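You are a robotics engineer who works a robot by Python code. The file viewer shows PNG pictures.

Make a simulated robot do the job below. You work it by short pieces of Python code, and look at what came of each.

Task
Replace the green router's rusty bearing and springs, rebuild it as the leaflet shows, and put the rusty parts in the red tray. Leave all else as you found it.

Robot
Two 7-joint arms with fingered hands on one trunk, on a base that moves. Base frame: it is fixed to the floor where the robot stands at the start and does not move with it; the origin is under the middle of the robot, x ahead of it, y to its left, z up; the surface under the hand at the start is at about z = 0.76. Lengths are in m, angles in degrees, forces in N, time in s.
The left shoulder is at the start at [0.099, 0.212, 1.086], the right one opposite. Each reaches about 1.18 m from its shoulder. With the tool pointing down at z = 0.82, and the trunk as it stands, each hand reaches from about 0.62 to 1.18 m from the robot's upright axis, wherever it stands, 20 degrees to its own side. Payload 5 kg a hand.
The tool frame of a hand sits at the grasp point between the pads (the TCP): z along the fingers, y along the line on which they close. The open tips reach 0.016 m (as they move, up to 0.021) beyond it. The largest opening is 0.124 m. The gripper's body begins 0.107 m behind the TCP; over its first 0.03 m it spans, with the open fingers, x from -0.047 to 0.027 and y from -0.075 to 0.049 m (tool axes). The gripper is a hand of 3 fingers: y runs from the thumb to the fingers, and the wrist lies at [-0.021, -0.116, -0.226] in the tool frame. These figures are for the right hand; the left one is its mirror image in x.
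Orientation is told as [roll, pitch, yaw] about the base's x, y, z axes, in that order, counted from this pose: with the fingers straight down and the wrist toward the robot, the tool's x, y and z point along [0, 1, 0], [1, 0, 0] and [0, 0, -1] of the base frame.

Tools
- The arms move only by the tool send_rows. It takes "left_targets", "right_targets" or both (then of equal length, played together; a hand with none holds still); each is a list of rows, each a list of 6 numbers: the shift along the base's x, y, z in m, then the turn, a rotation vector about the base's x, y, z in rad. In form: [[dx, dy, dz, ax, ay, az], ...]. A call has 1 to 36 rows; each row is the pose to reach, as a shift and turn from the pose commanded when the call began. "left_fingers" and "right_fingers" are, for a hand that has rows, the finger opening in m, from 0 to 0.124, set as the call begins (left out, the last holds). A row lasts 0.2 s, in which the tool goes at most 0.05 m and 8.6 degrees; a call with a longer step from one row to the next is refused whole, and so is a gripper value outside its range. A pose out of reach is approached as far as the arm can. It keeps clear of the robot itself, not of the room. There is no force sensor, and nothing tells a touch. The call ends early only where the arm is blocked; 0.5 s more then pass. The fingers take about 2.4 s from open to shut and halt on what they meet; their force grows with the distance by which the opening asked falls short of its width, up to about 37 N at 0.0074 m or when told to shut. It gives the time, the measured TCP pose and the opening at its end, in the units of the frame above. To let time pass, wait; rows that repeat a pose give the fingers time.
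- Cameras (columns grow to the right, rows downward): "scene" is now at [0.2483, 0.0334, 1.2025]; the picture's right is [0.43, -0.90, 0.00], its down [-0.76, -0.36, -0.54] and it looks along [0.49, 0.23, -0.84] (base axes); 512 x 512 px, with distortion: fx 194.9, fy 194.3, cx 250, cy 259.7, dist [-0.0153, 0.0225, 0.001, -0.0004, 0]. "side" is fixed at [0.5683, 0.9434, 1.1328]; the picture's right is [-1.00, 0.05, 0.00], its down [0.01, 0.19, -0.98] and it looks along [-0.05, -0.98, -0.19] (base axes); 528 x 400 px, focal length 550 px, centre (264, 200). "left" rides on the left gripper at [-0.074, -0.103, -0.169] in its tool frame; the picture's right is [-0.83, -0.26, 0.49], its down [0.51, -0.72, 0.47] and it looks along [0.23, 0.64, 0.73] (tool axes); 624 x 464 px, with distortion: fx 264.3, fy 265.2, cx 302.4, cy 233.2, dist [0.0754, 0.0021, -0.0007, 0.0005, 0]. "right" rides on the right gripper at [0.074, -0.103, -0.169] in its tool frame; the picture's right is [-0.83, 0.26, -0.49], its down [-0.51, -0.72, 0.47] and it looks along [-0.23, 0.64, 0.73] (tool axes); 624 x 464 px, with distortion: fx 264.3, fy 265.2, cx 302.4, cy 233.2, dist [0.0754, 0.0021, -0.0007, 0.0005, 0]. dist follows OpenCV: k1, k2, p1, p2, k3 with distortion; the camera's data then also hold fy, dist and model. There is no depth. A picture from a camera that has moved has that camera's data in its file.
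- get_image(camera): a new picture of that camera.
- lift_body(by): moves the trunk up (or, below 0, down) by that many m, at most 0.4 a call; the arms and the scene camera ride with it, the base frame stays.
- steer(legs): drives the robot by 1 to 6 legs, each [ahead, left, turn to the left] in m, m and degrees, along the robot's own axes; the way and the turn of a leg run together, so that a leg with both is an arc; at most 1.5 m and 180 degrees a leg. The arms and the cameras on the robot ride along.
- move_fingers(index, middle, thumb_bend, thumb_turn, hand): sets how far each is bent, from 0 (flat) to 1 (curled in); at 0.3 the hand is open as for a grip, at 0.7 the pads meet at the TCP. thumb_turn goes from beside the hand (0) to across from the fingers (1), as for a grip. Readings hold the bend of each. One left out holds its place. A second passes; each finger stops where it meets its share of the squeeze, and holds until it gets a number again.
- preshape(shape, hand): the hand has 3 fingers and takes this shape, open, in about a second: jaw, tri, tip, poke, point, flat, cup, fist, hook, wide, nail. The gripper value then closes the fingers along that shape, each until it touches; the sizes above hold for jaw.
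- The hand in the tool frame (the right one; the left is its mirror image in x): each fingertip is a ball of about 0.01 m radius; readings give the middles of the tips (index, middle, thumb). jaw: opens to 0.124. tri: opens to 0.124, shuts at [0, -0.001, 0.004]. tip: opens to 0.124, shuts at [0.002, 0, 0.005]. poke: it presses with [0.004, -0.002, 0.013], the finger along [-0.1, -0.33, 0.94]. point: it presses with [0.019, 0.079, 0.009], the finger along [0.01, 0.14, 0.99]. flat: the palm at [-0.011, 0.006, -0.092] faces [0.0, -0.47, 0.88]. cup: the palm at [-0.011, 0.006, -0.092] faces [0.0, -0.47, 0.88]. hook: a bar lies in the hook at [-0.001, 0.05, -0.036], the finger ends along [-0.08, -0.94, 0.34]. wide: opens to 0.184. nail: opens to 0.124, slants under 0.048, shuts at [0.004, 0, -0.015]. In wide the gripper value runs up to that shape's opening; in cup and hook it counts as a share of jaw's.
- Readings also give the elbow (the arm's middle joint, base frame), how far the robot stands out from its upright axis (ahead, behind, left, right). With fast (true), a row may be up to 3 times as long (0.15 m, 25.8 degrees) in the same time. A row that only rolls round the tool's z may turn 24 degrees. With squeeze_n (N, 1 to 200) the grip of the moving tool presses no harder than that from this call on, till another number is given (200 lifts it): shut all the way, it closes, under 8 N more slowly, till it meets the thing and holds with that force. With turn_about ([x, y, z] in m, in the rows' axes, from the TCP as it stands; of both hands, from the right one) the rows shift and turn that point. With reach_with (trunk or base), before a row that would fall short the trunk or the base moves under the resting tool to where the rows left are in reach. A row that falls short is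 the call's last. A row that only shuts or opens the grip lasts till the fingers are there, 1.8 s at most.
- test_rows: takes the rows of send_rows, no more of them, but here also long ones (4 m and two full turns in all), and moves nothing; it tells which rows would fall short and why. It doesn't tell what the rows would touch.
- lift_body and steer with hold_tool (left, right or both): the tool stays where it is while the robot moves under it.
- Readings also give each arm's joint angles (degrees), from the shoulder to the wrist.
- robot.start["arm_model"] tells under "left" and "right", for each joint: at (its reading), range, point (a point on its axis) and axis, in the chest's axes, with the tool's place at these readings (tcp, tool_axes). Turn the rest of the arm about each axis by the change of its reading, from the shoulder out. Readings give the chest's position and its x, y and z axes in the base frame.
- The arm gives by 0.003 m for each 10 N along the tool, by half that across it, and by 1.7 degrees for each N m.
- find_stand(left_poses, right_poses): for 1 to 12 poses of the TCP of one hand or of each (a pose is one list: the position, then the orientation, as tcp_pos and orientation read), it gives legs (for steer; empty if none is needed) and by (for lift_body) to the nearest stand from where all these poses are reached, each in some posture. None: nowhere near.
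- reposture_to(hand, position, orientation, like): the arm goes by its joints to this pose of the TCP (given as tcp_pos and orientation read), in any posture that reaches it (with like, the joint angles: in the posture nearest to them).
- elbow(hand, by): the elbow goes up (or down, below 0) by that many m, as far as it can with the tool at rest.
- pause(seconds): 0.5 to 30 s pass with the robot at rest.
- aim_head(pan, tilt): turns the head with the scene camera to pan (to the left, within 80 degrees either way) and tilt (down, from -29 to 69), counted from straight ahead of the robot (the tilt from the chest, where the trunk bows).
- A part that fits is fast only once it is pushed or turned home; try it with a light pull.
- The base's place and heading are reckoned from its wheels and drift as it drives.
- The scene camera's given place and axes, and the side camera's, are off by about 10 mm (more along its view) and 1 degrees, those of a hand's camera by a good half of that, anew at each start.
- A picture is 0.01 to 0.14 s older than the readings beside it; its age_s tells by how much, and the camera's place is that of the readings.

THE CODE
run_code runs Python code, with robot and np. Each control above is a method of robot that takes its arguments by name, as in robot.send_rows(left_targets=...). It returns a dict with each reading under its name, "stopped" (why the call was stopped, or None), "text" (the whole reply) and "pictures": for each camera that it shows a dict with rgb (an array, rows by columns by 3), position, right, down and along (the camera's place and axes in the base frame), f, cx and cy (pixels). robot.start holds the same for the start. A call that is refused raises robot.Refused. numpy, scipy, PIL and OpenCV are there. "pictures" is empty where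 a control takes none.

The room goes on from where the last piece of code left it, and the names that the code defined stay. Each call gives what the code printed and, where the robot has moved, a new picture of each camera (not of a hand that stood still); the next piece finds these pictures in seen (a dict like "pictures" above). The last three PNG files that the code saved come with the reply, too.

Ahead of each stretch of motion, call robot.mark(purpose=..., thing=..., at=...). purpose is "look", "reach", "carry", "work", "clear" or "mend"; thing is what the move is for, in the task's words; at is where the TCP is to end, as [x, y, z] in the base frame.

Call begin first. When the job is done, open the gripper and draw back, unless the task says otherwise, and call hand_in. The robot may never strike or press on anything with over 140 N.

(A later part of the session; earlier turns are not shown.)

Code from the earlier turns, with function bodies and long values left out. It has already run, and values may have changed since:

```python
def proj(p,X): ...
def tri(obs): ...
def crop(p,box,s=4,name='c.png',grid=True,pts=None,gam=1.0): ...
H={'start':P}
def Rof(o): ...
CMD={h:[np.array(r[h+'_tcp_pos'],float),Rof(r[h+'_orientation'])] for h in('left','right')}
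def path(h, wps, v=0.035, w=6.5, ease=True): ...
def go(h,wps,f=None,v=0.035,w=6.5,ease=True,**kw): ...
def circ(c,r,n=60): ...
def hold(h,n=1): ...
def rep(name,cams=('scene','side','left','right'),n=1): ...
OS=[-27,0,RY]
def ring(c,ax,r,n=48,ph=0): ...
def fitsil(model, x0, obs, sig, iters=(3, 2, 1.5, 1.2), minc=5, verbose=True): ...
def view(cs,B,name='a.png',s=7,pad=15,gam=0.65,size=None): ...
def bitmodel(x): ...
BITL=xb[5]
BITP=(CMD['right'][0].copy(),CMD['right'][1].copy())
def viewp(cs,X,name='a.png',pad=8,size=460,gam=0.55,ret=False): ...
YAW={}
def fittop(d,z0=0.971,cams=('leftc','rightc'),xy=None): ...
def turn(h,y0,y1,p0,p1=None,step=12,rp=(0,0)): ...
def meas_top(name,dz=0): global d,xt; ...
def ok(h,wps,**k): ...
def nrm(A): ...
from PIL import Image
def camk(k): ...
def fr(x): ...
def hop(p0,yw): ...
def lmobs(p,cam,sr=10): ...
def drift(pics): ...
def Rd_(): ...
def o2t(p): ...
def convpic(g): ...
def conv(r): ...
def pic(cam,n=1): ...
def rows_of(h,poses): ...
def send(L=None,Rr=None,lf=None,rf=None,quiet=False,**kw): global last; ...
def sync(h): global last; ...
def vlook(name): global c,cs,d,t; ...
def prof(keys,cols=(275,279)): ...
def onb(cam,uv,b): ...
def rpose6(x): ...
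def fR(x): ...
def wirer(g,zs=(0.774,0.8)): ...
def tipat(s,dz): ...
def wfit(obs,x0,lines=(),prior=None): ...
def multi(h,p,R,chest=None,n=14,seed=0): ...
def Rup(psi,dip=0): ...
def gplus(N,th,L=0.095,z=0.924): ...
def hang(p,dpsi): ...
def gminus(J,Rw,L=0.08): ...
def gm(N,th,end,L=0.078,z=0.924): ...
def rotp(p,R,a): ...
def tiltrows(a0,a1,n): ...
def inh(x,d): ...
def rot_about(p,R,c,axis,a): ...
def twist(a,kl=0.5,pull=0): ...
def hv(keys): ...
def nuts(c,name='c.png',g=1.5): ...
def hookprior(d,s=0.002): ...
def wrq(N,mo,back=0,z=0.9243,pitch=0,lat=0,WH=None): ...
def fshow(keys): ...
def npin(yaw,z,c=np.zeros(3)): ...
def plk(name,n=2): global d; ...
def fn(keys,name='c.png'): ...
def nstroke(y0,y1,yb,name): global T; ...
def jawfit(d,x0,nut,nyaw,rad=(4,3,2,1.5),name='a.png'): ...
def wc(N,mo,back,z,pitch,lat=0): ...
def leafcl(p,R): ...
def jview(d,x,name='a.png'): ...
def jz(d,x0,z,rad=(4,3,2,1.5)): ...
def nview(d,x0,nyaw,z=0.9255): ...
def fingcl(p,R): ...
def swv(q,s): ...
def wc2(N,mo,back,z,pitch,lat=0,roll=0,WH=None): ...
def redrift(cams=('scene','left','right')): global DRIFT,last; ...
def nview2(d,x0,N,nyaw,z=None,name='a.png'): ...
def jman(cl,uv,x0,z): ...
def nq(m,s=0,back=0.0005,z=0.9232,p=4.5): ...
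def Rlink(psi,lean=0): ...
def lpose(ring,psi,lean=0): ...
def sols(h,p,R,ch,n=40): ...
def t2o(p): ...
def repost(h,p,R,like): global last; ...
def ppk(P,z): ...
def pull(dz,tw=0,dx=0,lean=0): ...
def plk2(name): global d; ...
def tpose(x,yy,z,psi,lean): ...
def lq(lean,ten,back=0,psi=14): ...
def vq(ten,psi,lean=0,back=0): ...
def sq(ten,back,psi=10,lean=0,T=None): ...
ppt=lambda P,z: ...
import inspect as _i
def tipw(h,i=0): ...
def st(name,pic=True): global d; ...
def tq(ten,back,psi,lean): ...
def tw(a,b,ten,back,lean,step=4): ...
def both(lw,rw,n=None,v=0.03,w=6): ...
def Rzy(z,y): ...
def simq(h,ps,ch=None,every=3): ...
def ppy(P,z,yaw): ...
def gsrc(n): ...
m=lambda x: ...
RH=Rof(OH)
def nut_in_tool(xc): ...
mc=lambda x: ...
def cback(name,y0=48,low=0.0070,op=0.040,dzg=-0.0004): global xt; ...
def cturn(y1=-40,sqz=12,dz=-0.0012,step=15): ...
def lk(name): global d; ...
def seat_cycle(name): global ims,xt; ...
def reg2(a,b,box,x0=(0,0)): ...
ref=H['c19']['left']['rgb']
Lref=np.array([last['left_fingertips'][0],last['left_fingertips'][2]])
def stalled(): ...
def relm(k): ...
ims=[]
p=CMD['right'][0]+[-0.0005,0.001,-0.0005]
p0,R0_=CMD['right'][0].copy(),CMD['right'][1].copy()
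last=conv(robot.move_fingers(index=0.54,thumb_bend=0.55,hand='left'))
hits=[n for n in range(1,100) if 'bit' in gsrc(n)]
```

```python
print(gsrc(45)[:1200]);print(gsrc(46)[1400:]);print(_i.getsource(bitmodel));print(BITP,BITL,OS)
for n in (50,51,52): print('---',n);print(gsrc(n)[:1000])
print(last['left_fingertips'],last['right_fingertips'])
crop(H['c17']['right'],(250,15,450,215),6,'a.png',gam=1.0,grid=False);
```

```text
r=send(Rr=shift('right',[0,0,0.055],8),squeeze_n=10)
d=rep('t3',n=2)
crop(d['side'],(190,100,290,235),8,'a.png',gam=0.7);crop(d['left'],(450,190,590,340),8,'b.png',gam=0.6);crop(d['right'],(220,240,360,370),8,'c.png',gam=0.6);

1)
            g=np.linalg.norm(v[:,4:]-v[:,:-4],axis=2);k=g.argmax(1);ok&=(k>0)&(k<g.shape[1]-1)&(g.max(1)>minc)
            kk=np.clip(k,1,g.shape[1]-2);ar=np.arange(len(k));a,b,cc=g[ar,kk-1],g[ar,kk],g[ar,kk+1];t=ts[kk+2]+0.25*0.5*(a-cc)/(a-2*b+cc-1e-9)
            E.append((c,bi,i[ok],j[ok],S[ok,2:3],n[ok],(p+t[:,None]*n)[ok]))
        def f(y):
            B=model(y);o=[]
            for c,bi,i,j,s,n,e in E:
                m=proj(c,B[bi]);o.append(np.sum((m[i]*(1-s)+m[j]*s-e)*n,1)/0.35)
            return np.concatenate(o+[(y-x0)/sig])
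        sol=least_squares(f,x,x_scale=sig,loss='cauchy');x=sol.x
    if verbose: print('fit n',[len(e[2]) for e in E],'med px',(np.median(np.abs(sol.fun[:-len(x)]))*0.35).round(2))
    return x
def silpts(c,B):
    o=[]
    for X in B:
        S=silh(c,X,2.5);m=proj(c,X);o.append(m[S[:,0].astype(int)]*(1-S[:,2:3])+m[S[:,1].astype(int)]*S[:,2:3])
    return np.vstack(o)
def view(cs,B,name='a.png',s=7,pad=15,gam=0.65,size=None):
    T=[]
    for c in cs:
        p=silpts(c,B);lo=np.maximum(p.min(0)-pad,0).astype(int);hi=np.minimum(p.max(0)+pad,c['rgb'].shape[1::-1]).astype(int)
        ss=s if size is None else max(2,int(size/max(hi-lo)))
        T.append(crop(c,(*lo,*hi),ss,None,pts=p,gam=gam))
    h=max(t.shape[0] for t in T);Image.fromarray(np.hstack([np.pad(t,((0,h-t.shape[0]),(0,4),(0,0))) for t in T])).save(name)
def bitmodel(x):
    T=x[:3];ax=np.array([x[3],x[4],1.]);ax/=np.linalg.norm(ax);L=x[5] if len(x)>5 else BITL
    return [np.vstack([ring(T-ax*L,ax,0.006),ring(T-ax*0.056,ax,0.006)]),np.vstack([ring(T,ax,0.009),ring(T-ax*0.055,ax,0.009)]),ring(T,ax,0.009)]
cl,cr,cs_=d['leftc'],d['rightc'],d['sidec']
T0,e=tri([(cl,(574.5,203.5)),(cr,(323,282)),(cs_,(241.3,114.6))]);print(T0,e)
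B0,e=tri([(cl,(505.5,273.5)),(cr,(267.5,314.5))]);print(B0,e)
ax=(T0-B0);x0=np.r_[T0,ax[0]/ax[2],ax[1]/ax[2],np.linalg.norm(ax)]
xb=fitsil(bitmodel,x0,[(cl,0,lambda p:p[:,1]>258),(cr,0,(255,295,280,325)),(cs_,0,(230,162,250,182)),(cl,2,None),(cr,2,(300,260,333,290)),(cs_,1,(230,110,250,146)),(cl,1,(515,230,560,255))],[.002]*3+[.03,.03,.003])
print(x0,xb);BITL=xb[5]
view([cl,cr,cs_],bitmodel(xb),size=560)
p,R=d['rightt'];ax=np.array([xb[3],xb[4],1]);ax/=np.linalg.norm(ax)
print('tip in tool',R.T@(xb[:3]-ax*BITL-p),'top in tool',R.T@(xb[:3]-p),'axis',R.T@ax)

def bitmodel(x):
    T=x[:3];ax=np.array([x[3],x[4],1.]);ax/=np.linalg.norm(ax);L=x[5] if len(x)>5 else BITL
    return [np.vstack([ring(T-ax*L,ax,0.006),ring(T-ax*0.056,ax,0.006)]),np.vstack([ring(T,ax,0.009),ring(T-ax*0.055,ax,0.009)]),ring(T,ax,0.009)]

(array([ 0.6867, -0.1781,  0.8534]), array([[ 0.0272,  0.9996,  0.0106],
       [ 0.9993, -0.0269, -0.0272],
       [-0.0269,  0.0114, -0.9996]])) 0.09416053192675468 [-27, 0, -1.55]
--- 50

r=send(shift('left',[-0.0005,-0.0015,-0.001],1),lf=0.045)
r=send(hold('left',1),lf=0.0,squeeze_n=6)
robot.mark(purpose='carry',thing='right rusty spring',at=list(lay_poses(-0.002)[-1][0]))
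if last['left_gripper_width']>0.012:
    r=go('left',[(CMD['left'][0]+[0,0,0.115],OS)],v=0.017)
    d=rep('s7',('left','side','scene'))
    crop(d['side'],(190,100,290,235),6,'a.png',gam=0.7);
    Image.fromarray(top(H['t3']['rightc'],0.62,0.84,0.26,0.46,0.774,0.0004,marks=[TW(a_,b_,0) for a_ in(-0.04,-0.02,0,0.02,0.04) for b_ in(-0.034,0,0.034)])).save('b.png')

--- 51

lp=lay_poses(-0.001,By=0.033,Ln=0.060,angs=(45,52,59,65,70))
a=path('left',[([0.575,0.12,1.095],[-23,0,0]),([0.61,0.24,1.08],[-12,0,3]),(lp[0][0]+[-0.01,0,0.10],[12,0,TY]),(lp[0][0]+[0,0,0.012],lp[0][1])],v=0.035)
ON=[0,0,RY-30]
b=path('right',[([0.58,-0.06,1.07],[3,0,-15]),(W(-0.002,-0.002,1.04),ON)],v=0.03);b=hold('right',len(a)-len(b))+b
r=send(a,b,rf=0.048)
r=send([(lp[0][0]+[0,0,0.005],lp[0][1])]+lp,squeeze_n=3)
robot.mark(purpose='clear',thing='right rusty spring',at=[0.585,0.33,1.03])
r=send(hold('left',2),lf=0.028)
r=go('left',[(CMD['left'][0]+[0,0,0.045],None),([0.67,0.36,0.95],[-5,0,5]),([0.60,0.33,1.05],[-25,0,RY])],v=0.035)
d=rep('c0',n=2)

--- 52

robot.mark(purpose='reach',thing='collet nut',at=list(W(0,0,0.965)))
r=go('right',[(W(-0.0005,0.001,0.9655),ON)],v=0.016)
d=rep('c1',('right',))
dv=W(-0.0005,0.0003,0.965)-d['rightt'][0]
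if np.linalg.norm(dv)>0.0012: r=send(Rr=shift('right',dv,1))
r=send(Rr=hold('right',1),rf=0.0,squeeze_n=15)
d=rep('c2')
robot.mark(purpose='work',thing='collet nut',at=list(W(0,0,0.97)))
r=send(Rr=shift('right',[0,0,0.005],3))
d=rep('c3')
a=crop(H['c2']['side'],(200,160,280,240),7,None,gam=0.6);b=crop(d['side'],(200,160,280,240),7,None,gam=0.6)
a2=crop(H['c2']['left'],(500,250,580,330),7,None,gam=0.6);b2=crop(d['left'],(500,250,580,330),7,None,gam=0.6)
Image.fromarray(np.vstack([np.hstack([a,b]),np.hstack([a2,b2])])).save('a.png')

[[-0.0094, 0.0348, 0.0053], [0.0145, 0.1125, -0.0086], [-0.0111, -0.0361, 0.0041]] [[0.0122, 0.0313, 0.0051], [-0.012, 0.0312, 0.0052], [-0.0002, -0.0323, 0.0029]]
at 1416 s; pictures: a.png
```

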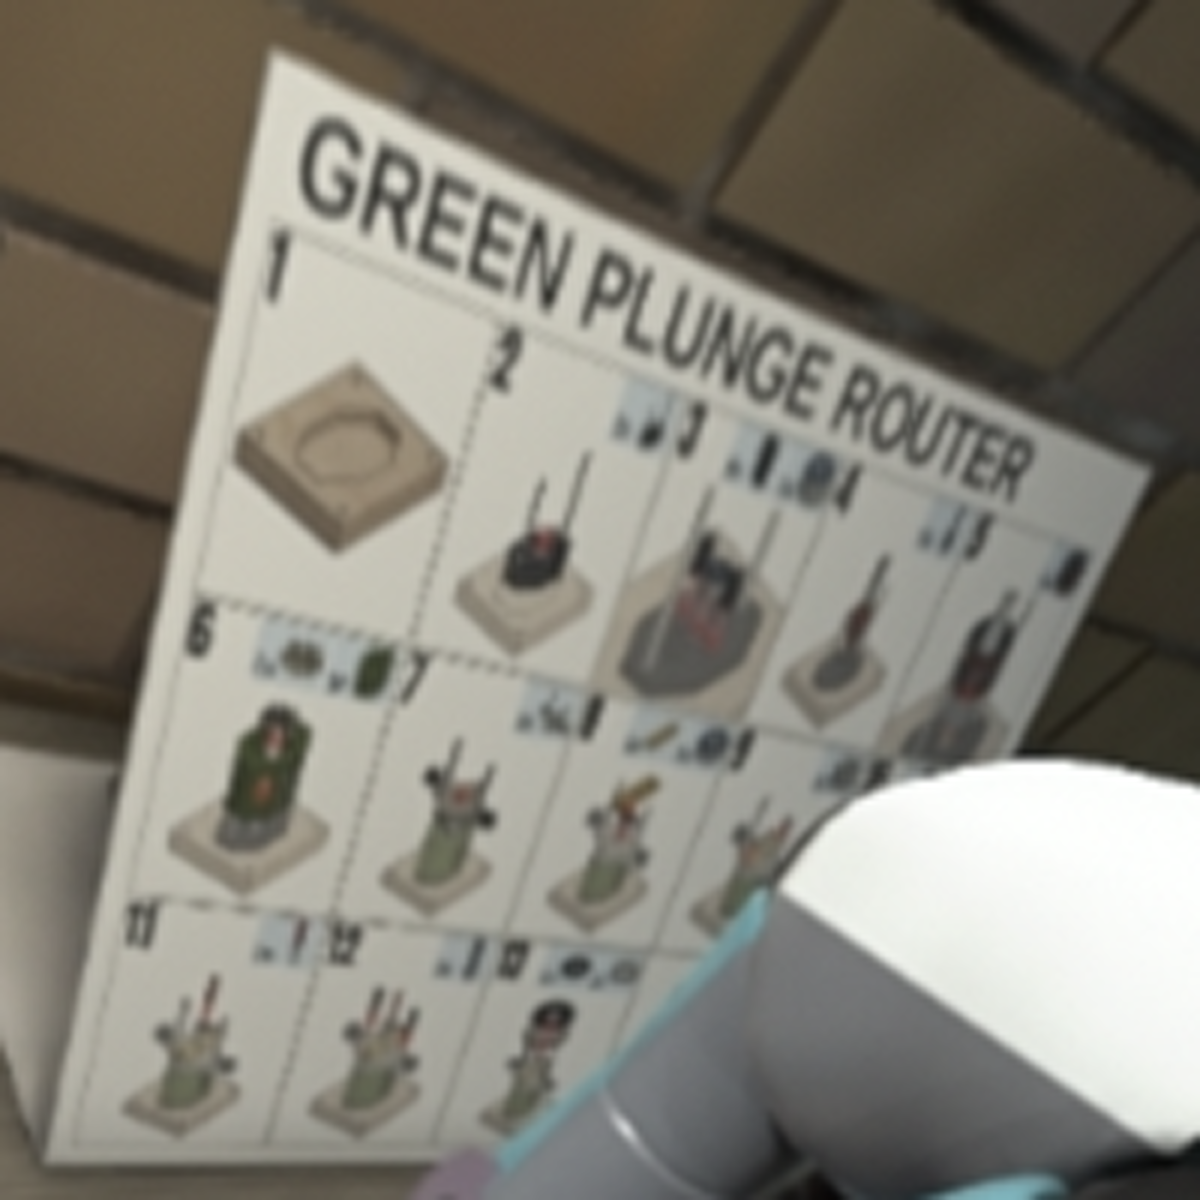

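```python
pb=np.array([0.6880,-0.1780,0.851]);Rb0=Rof([0,0,0])
robot.mark(purpose='reach',thing='bit',at=[float(v) for v in pb])
p0=CMD['right'][0].copy()
rw=[(p0+[0,0,0.02],None,0.015),(p0+[0.004,-0.005,0.075],Rb0),([0.60,-0.05,1.06],Rb0),([0.675,-0.155,0.98],Rb0),(pb+[0,0,0.06],Rb0),(pb+[0,0,0.036],Rb0,0.015)]
Rp=path('right',rw,0.035,6)
Lp=hold('left',2)+path('left',[(CMD['left'][0]-0.125*RH[:,2]+[0,0,0.004],RH)],0.02,5)
print(ok('right',Rp),ok('left',Lp))
r=send(Lp,Rp,rf=0.040)
d=rep('b10',('left','right','side'),n=3)
xb=fitsil(lambda x:bitmodel(np.r_[x,0,0]),[0.6895,-0.1779,0.863],[(d['rightc'],2,None),(d['leftc'],1,None),(d['sidec'],1,None)],[.003]*3);print(xb)
view([d['rightc'],d['leftc'],d['sidec']],bitmodel(np.r_[xb,0,0])[1:],size=520)
```

```text
True True
t 1419.5 stopped None
left [0.568, 0.2046, 0.9778] [-67.6, -0.1, -4.42] w 0.0555 err mm [ 2.  -0.4  1.2] deg [-0.1 -0.1  0.1] 
   tips [[-0.0083, 0.0339, 0.0056], [0.0145, 0.1125, -0.0086], [-0.0111, -0.0361, 0.0041]] q [45.9, 61.2, -57.2, 96.6, 142.1, -23.8, -8.8]
right [0.688, -0.1794, 0.886] [-0.1, -0.1, 0.18] w 0.038 err mm [ 0.  -1.4 -1. ] deg [-0.1 -0.1  0.2] 
   tips [[0.0118, 0.0296, 0.0057], [-0.0123, 0.0305, 0.0052], [0.0001, -0.0315, 0.0039]] q [91.5, 42.1, -107.9, 92.5, 41.9, -49.7, 75.3]
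left true tcp [0.5665 0.2035 0.9786] router [0.0076 0.1187 0.9786] dev mm [ 0.5 -1.6  2. ] deg [-0.1 -0.   0.2]
right true tcp [ 0.6866 -0.1788  0.8871] router [ 0.1379 -0.2601  0.8871] dev mm [-1.4 -0.8  0.1] deg [-0.1 -0.1  0.3]
fit n [45, 64, 70] med px 0.43
[ 0.6872 -0.1786  0.8647]
at 1420 s; pictures: scene, right, left, side, a.png
```

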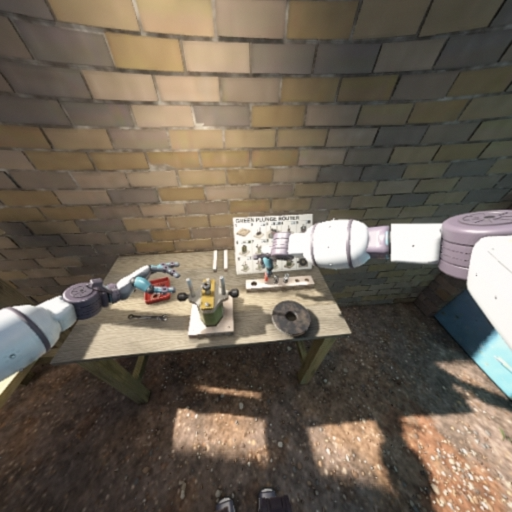

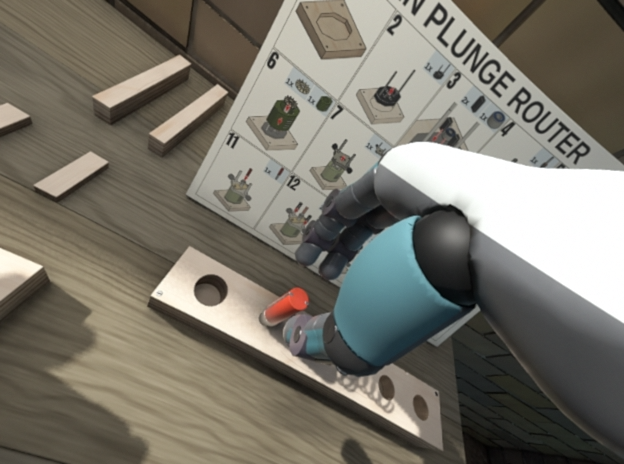

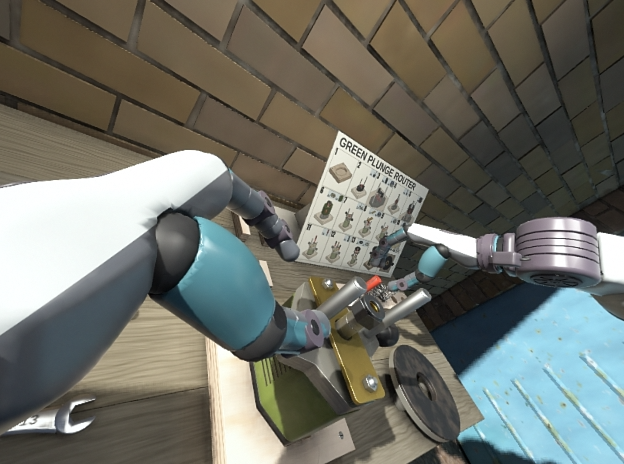

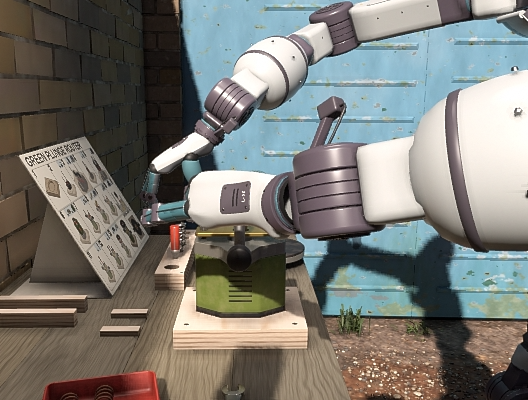

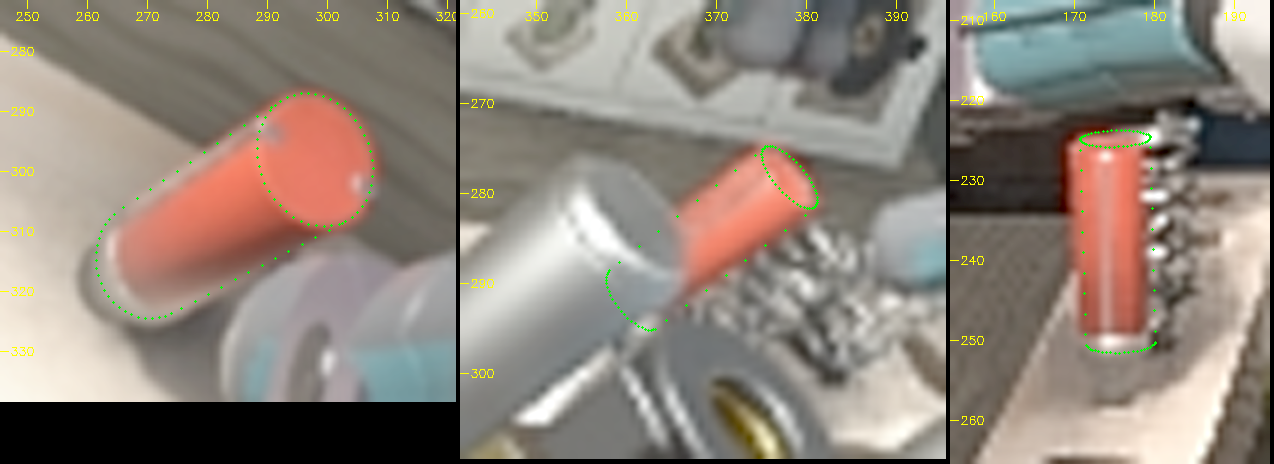

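```python
p=CMD['right'][0]+[-0.0003,0.0003,-0.036]
r=go('right',[(p,Rb0)],v=0.012,ease=False,quiet=True)
r=send(Rr=hold('right',1),rf=0.0,squeeze_n=10);r=send(Rr=hold('right',1),quiet=True)
d=rep('b11',('right',),n=2);print(last['right_fingertips'])
robot.mark(purpose='carry',thing='bit',at=[0.553,0.085,1.025])
r=send(Rr=[(p+[0,0,z],Rb0) for z in(0.003,0.008,0.015,0.024,0.036,0.05)])
d=rep('b12',('left','right','side'),n=3)
x0=np.r_[d['rightt'][0]+[0.002,0,0.0135],0,0]
cl,cr,cs_=d['leftc'],d['rightc'],d['sidec']
view([cr,cl,cs_],bitmodel(x0),size=520)
```

```text
t 1423.1 stopped None
right [0.6877, -0.1775, 0.8522] [-0.1, -0.1, 0.18] w 0.0071 err mm [0.  0.2 1.2] deg [-0.1 -0.1  0.2] 
   tips [[0.0128, 0.0101, 0.005], [-0.0126, 0.0126, 0.0052], [-0.0005, -0.017, 0.0027]] q [88.9, 40.8, -108.4, 89.9, 39.3, -47.7, 76.9]
right true tcp [ 0.6867 -0.178   0.8521] router [ 0.1381 -0.2593  0.8521] dev mm [-1.  -0.3  1.1] deg [-0.1 -0.1  0.3]
[[0.0128, 0.0101, 0.005], [-0.0126, 0.0126, 0.0052], [-0.0005, -0.017, 0.0027]]
t 1425.1 stopped None
right [0.6881, -0.1783, 0.9017] [-0.1, -0.1, 0.18] w 0.0062 err mm [ 0.4 -0.6  0.7] deg [-0.1 -0.1  0.2] 
   tips [[0.0131, 0.0095, 0.0057], [-0.0127, 0.0131, 0.0053], [0.001, -0.0169, 0.0036]] q [92.4, 42.6, -107.7, 93.3, 43.0, -50.5, 74.6]
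left true tcp [0.5663 0.2037 0.9782] router [0.0074 0.119  0.9782] dev mm [ 0.3 -1.3  1.6] deg [-0.1  0.1  0.2]
right true tcp [ 0.6865 -0.1792  0.9017] router [ 0.1379 -0.2606  0.9017] dev mm [-1.2 -1.5  0.7] deg [-0.1 -0.1  0.3]
at 1425 s; pictures: scene, right, side, a.png
```

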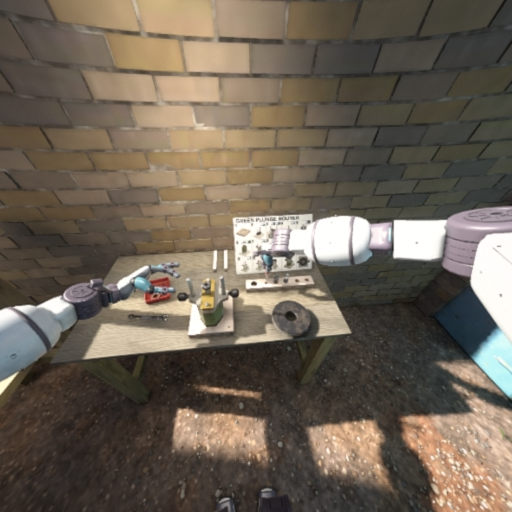

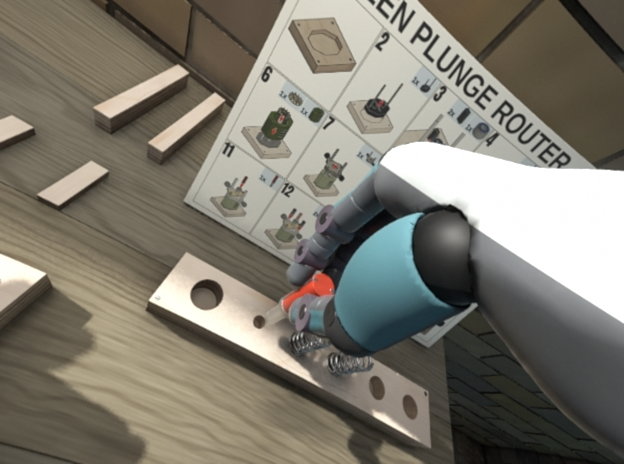

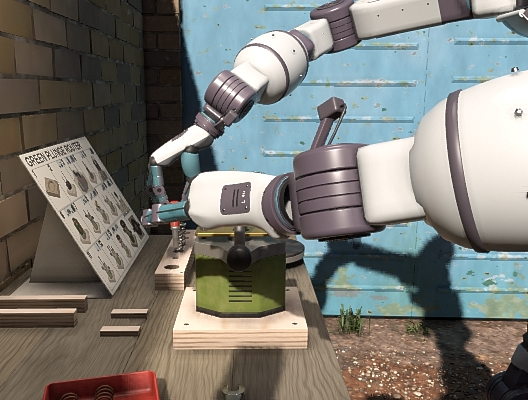

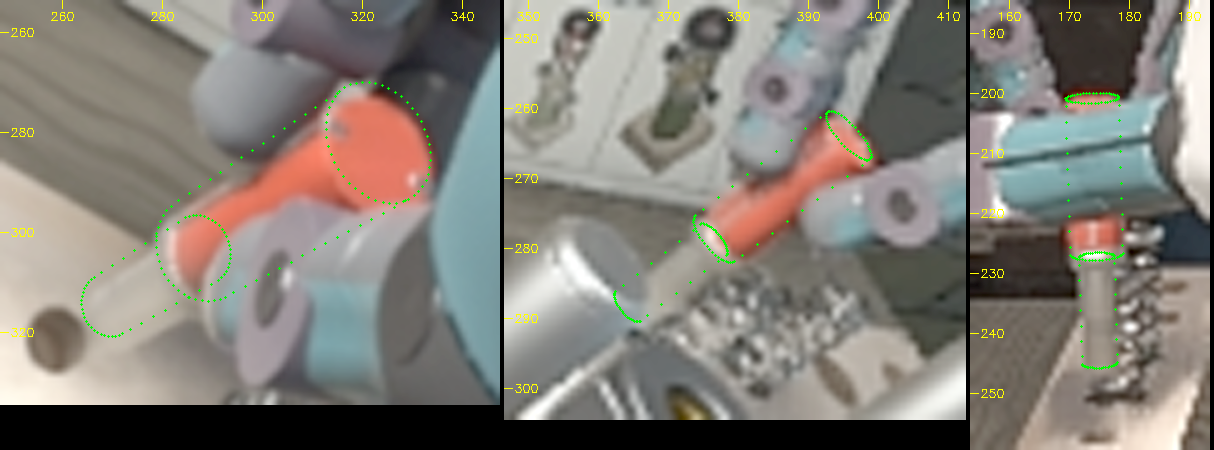

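```python
rw=[([0.68,-0.14,0.99],Rb0),([0.62,-0.01,1.07],Rb0),([0.575,0.07,1.078],Rb0),([0.5545,0.0855,1.072],Rb0,0.015),([0.5545,0.0855,1.064],Rb0,0.008)]
if ok('right',rw): r=go('right',rw,v=0.03)
d=rep('b13',('left','right','side'),n=4)
x0=np.r_[d['rightt'][0]+[0.0015,-0.0005,0.0135],0,0]
cl,cr,cs_=d['leftc'],d['rightc'],d['sidec']
xt=fittop(d,0.9725,xy=[0.555,0.085]);print(xt)
view([cr,cl,cs_],bitmodel(x0)+[circ(xt,0.0068)],size=640)
```

```text
t 1428.9 stopped None
right [0.5568, 0.0852, 1.0638] [-0.1, -0.1, 0.18] w 0.0061 err mm [ 2.3 -0.3 -0.2] deg [-0.1 -0.1  0.2] 
   tips [[0.0131, 0.0095, 0.0057], [-0.0127, 0.0131, 0.0053], [0.001, -0.0169, 0.0036]] q [103.2, 23.7, -102.1, 110.7, 50.4, -79.6, 94.6]
left true tcp [0.5663 0.2035 0.9785] router [0.0074 0.1188 0.9785] dev mm [ 0.3 -1.5  1.8] deg [-0.   0.1  0.3]
right true tcp [0.5562 0.0845 1.0649] router [ 0.0005 -0.0005  1.0649] dev mm [ 1.7 -1.   0.9] deg [-0.2 -0.1  0.2]
[0.5575 0.0836 0.9709]
at 1429 s; pictures: scene, right, side, a.png
```

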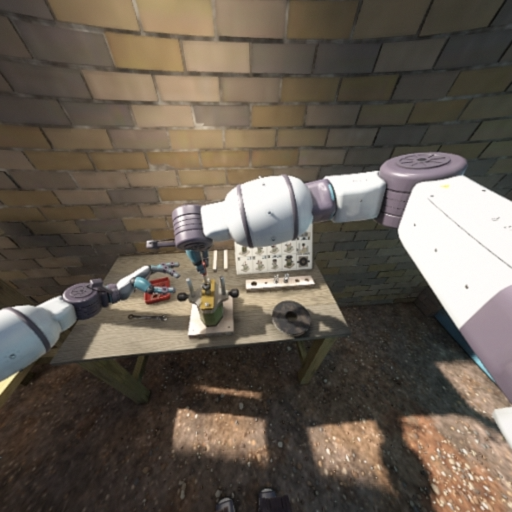

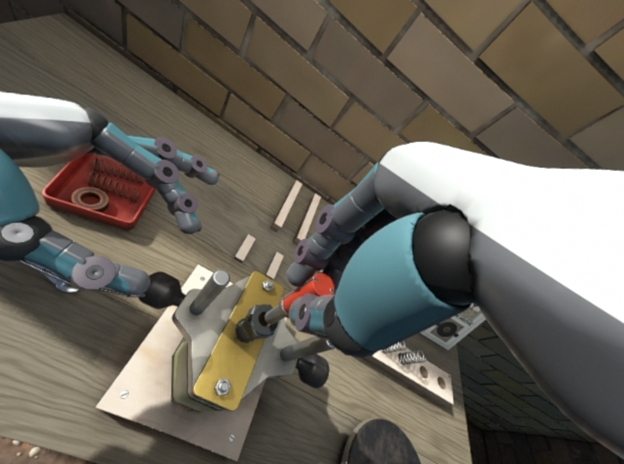

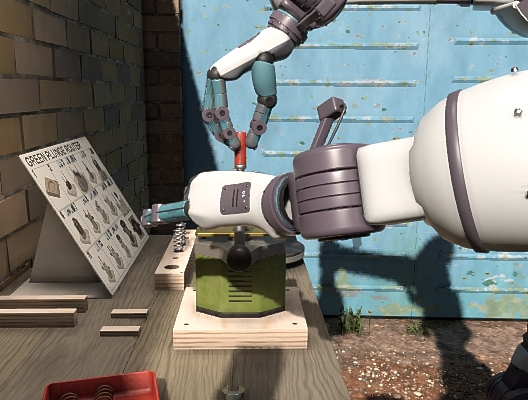

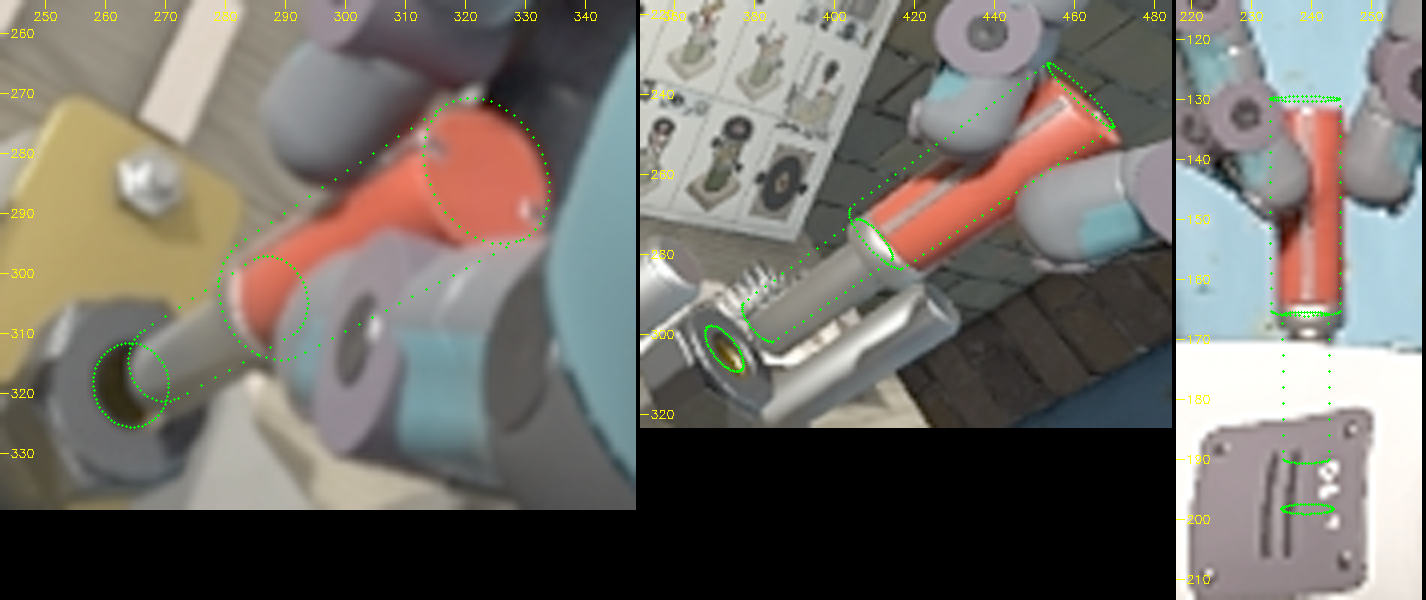

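```python
def fitbit(d,x0):
    cl,cr,cs_=d['leftc'],d['rightc'],d['sidec']
    ax=np.array([x0[3],x0[4],1.]);T=x0[:3]
    def below(c,s):
        a,b=proj(c,np.array([T-ax*s,T-ax*(s+0.01)]));u=(b-a)/np.linalg.norm(b-a);return lambda p:(p-a)@u>0
    vlim=proj(cs_,np.array([T-ax*0.03,T-ax*0.053]))[:,1]
    return fitsil(bitmodel,x0,[(cl,0,below(cl,0.062)),(cr,0,below(cr,0.066)),(cl,2,None),(cr,2,(300,260,333,290)),(cs_,1,(225,vlim[0],255,vlim[1])),(cl,1,lambda p:below(cl,0.035)(p)&~below(cl,0.052)(p))],[.002]*3+[.03,.03])
xb=fitbit(d,x0+[-0.001,0,-0.001,0,0]);ax=np.array([xb[3],xb[4],1]);ax/=np.linalg.norm(ax);tipb=xb[:3]-ax*BITL;print(xb,tipb)
X,e=tri([(cl,(372.6,303.6)),(cr,(264.3,318.6))]);print(X,e)
A=viewp([cl,cr],np.vstack([ring(tipb,ax,0.006,24),ring(tipb+ax*0.02,ax,0.006,24),circ(xt,0.0068,24),circ(xt,0.014,36)]),size=800,ret=True);Image.fromarray(A).save('a.png')
```

```text
fit n [34, 41, 33, 20, 19, 13] med px 0.35
[0.5572 0.0828 1.0769 0.0107 0.0027] [0.5561 0.0825 0.9828]
[0.5574 0.0838 0.9711] [array([0., 0.]), array([ 0., -0.])]
at 1429 s; pictures: a.png
```

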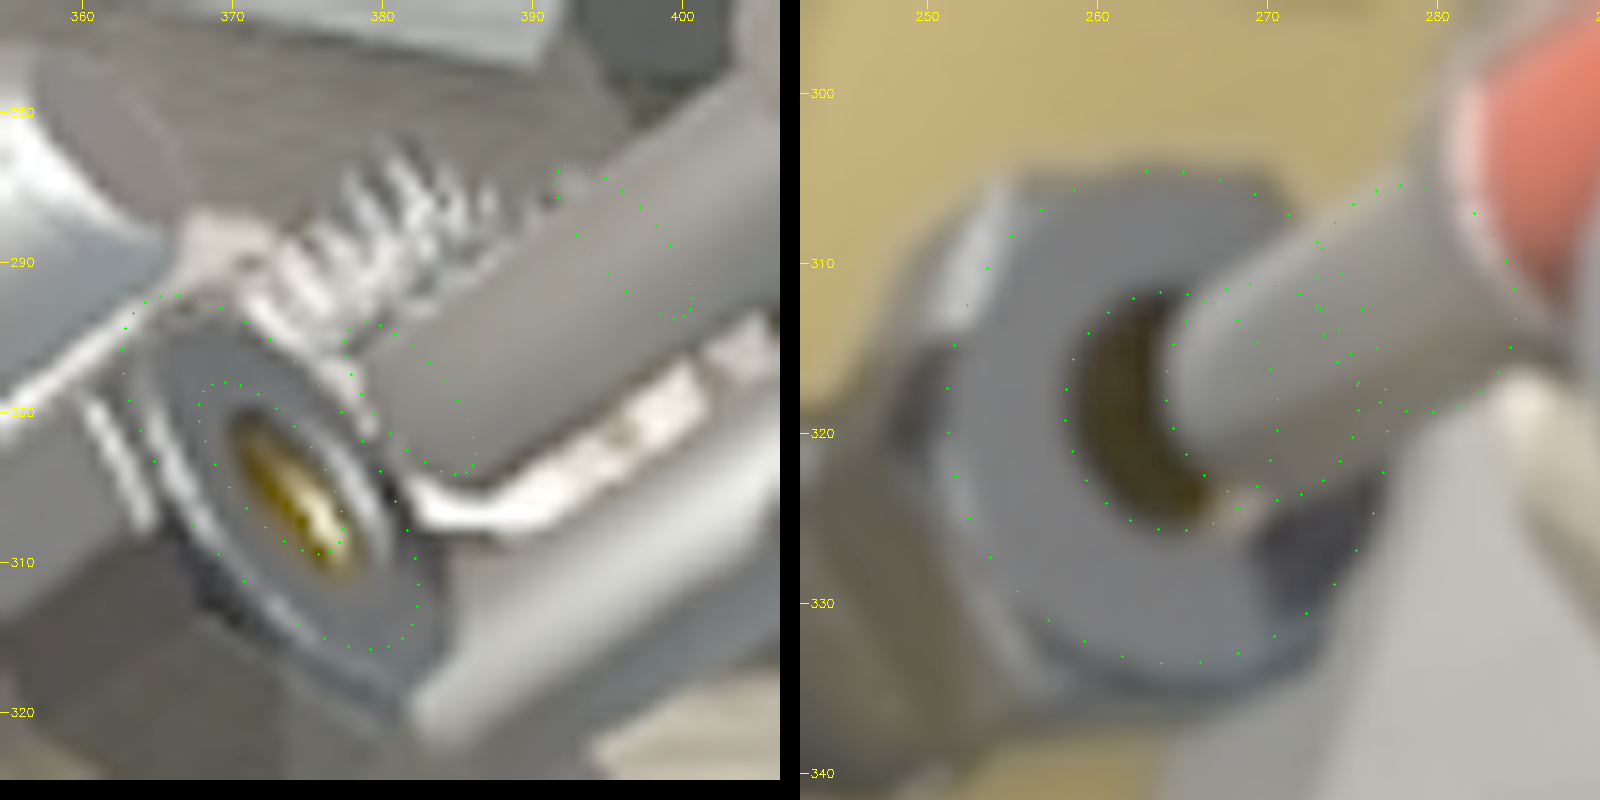

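```python
X,e=tri([(cl,(374.6,305.2)),(cr,(264.8,318.9))]);print(X,e)
xt=fittop(d,X[2],xy=X[:2]);print(xt)
Xt,e=tri([(cl,(382.0,299.3)),(cr,(269.6,317.4))]);print(Xt,e)
dv=np.r_[(X[:2]+xt[:2])/2-(Xt[:2]+tipb[:2])/2,0];print(dv)
p,R=d['rightt'];BT=R.T@((Xt+tipb)/2-p);BA=R.T@ax
p0=CMD['right'][0].copy()
r=send(Rr=[(p0+dv+[0,0,-z],Rb0) for z in(0.003,0.006,0.008)])
d=rep('b14',('left','right','side'),n=4);cl,cr=d['leftc'],d['rightc']
p,R=d['rightt'];tipb=p+R@BT;print(tipb)
viewp([cl,cr],np.vstack([ring(tipb,ax,0.006,24),circ(xt,0.0068,24),circ(xt,0.014,36)]),size=800)
```

```text
[0.5558 0.0836 0.9724] [array([-0.3, -0.9]), array([-0.3,  1. ])]
[0.5577 0.0835 0.9705]
[0.5559 0.0828 0.983 ] [array([-0.1, -0.2]), array([-0.1,  0.2])]
[0.0007 0.0009 0.    ]
t 1429.9 stopped None
right [0.5553, 0.0862, 1.0566] [-0.1, -0.1, 0.18] w 0.0061 err mm [ 0.1 -0.2  0.6] deg [-0.1 -0.1  0.2] 
   tips [[0.0131, 0.0095, 0.0057], [-0.0127, 0.0131, 0.0053], [0.001, -0.0169, 0.0036]] q [102.5, 23.5, -102.3, 110.3, 49.8, -79.3, 94.7]
left true tcp [0.5662 0.2036 0.9787] router [0.0073 0.1188 0.9787] dev mm [ 0.2 -1.5  2.1] deg [-0.   0.   0.3]
right true tcp [0.5552 0.0851 1.0582] router [-0.0006  0.0001  1.0582] dev mm [-0.1 -1.3  2.2] deg [-0.2 -0.1  0.3]
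[0.555  0.0834 0.9761]
at 1430 s; pictures: scene, right, side, a.png
```

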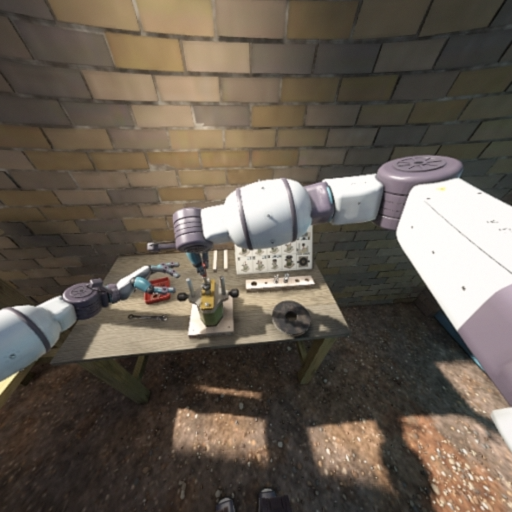

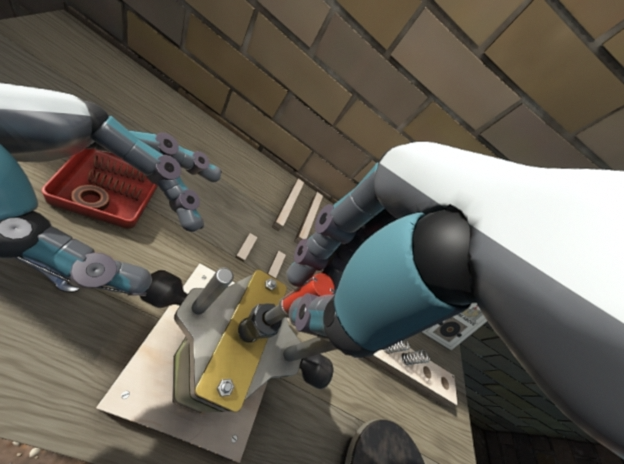

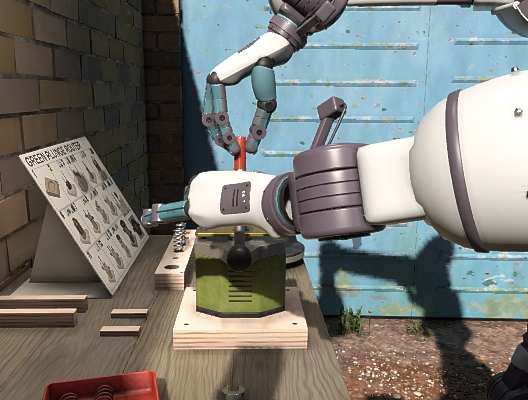

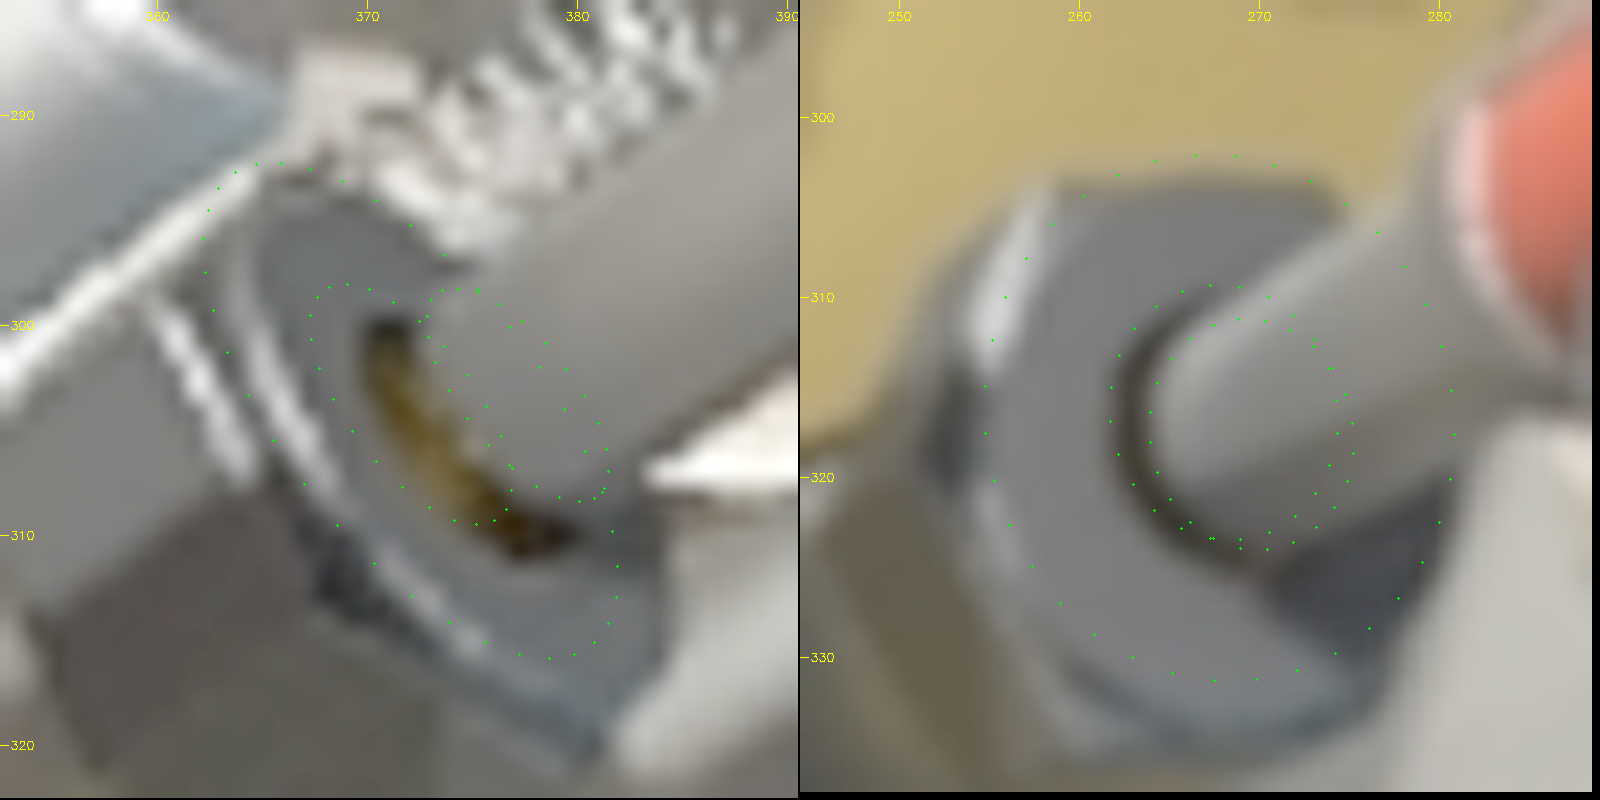

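```python
p0=CMD['right'][0]+[0.0003,0,0]
r=send(Rr=[(p0+[0,0,-z],Rb0) for z in(0.002,0.004,0.006,0.008,0.010,0.012)])
ez=last['right_tcp_pos'][2]-CMD['right'][0][2]
d=rep('b15',('left','right','side'),n=2)
p,R=d['rightt'];xb=fitbit(d,np.r_[p+R@(BT+BA*BITL),0,0]) if False else np.r_[p+R@(BT+BA*BITL),0,0]
view([d['rightc'],d['leftc'],d['sidec']],bitmodel(xb)[1:],size=600);print(xb)
```

```text
t 1431.6 stopped None
right [0.5547, 0.0844, 1.0452] [-0.1, -0.1, 0.18] w 0.0061 err mm [-0.8 -2.   1.2] deg [-0.1 -0.1  0.2] 
   tips [[0.0131, 0.0095, 0.0057], [-0.0127, 0.0131, 0.0053], [0.001, -0.0169, 0.0036]] q [102.0, 23.4, -103.3, 110.2, 48.7, -78.7, 95.5]
left true tcp [0.5662 0.2037 0.9786] router [0.0073 0.1189 0.9786] dev mm [ 0.2 -1.3  1.9] deg [-0.   0.1  0.3]
right true tcp [0.5558 0.0847 1.0437] router [ 0.0001 -0.0003  1.0437] dev mm [ 0.2 -1.7 -0.3] deg [-0.1 -0.2  0.3]
[0.5566 0.0831 1.0558 0.     0.    ]
at 1432 s; pictures: scene, right, side, a.png
```

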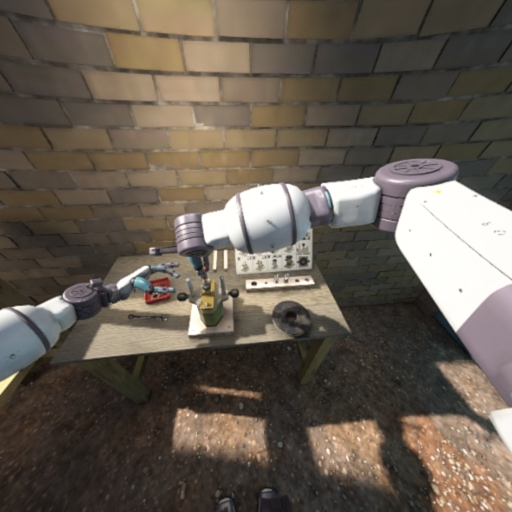

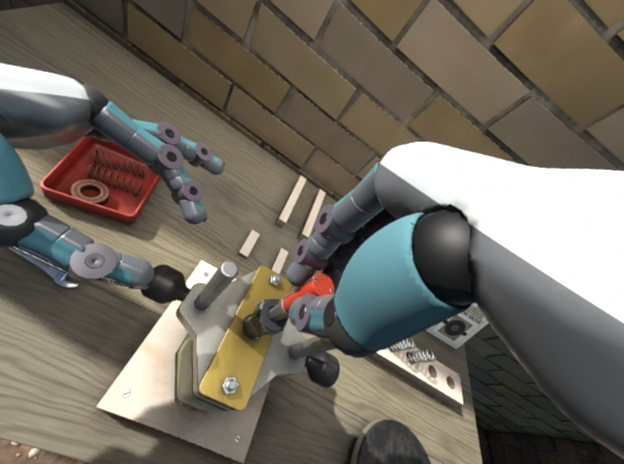

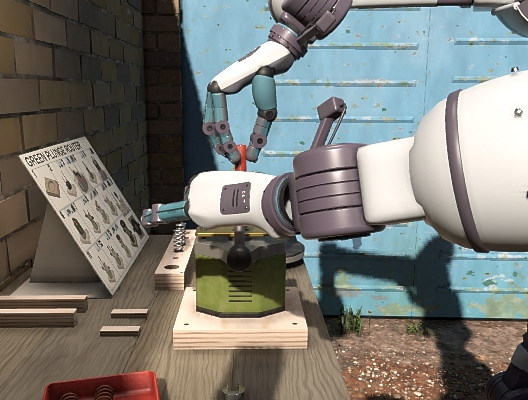

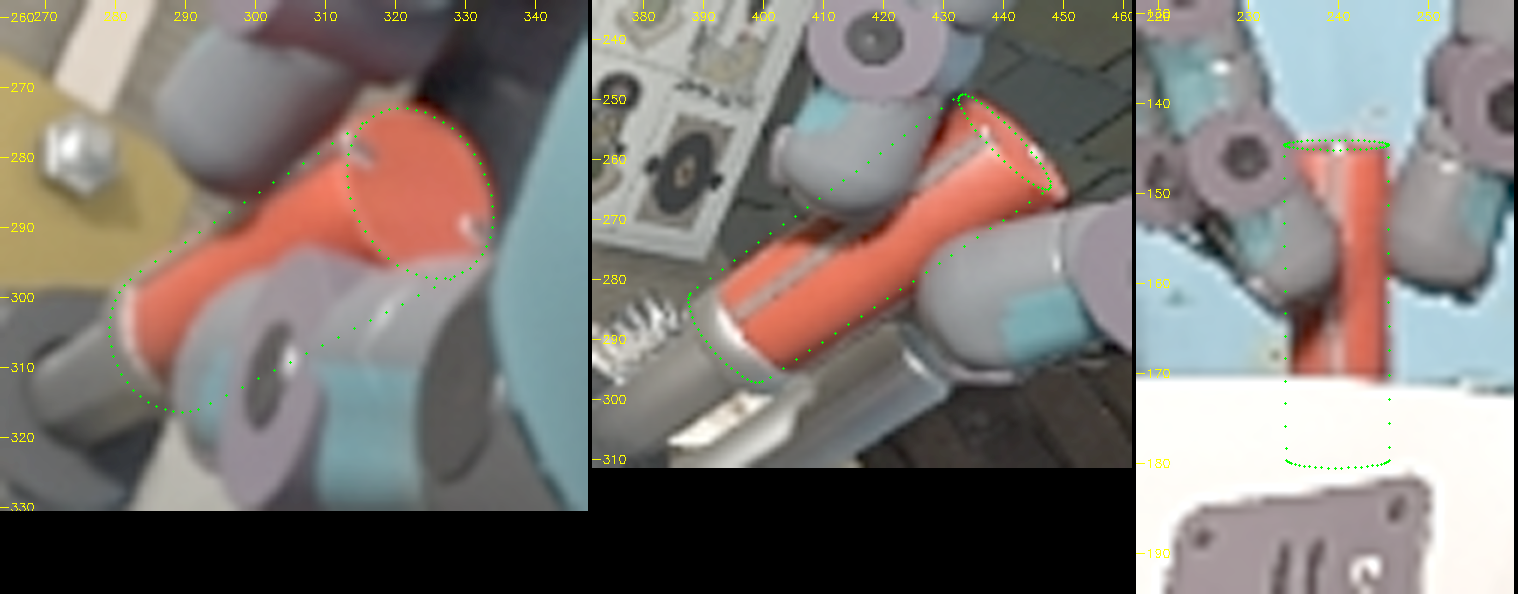

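```python
robot.mark(purpose='work',thing='bit (push it home)',at=[0.5555,0.0855,1.025])
p0=CMD['right'][0].copy()
r=send(Rr=[(p0+[0,0,-z],Rb0) for z in(0.004,0.008,0.012,0.015,0.018,0.020,0.022)],squeeze_n=14)
d=rep('b16',('left','right','side'),n=3)
p,R=d['rightt'];xb=np.r_[p+R@(BT+BA*BITL),0,0]
view([d['rightc'],d['leftc'],d['sidec']],bitmodel(xb)[1:],size=600);print(xb)
Image.fromarray(np.hstack([crop(H['t0']['side'] if 'side' in H['t0'] else H['t1']['side'],(215,135,265,185),12,None),crop(d['side'],(215,135,265,185),12,None)])).save('b.png')
```

```text
t 1433.4 stopped None
right [0.5567, 0.0853, 1.0253] [-0.1, -0.2, 0.18] w 0.0062 err mm [ 1.2 -1.1  3.3] deg [-0.1 -0.2  0.2] 
   tips [[0.0131, 0.0095, 0.0057], [-0.0117, 0.0129, 0.0052], [0.0011, -0.0162, 0.0039]] q [100.3, 23.2, -103.8, 109.5, 46.9, -78.1, 95.7]
left true tcp [0.5657 0.2036 0.9783] router [0.0068 0.1188 0.9783] dev mm [-0.3 -1.5  1.7] deg [-0.   0.1  0.3]
right true tcp [0.5568 0.0852 1.0252] router [0.0011 0.0002 1.0252] dev mm [ 1.3 -1.2  3.2] deg [-0.1 -0.2  0.2]
[0.5576 0.0836 1.0373 0.     0.    ]
at 1433 s; pictures: scene, right, side, a.png, b.png
```

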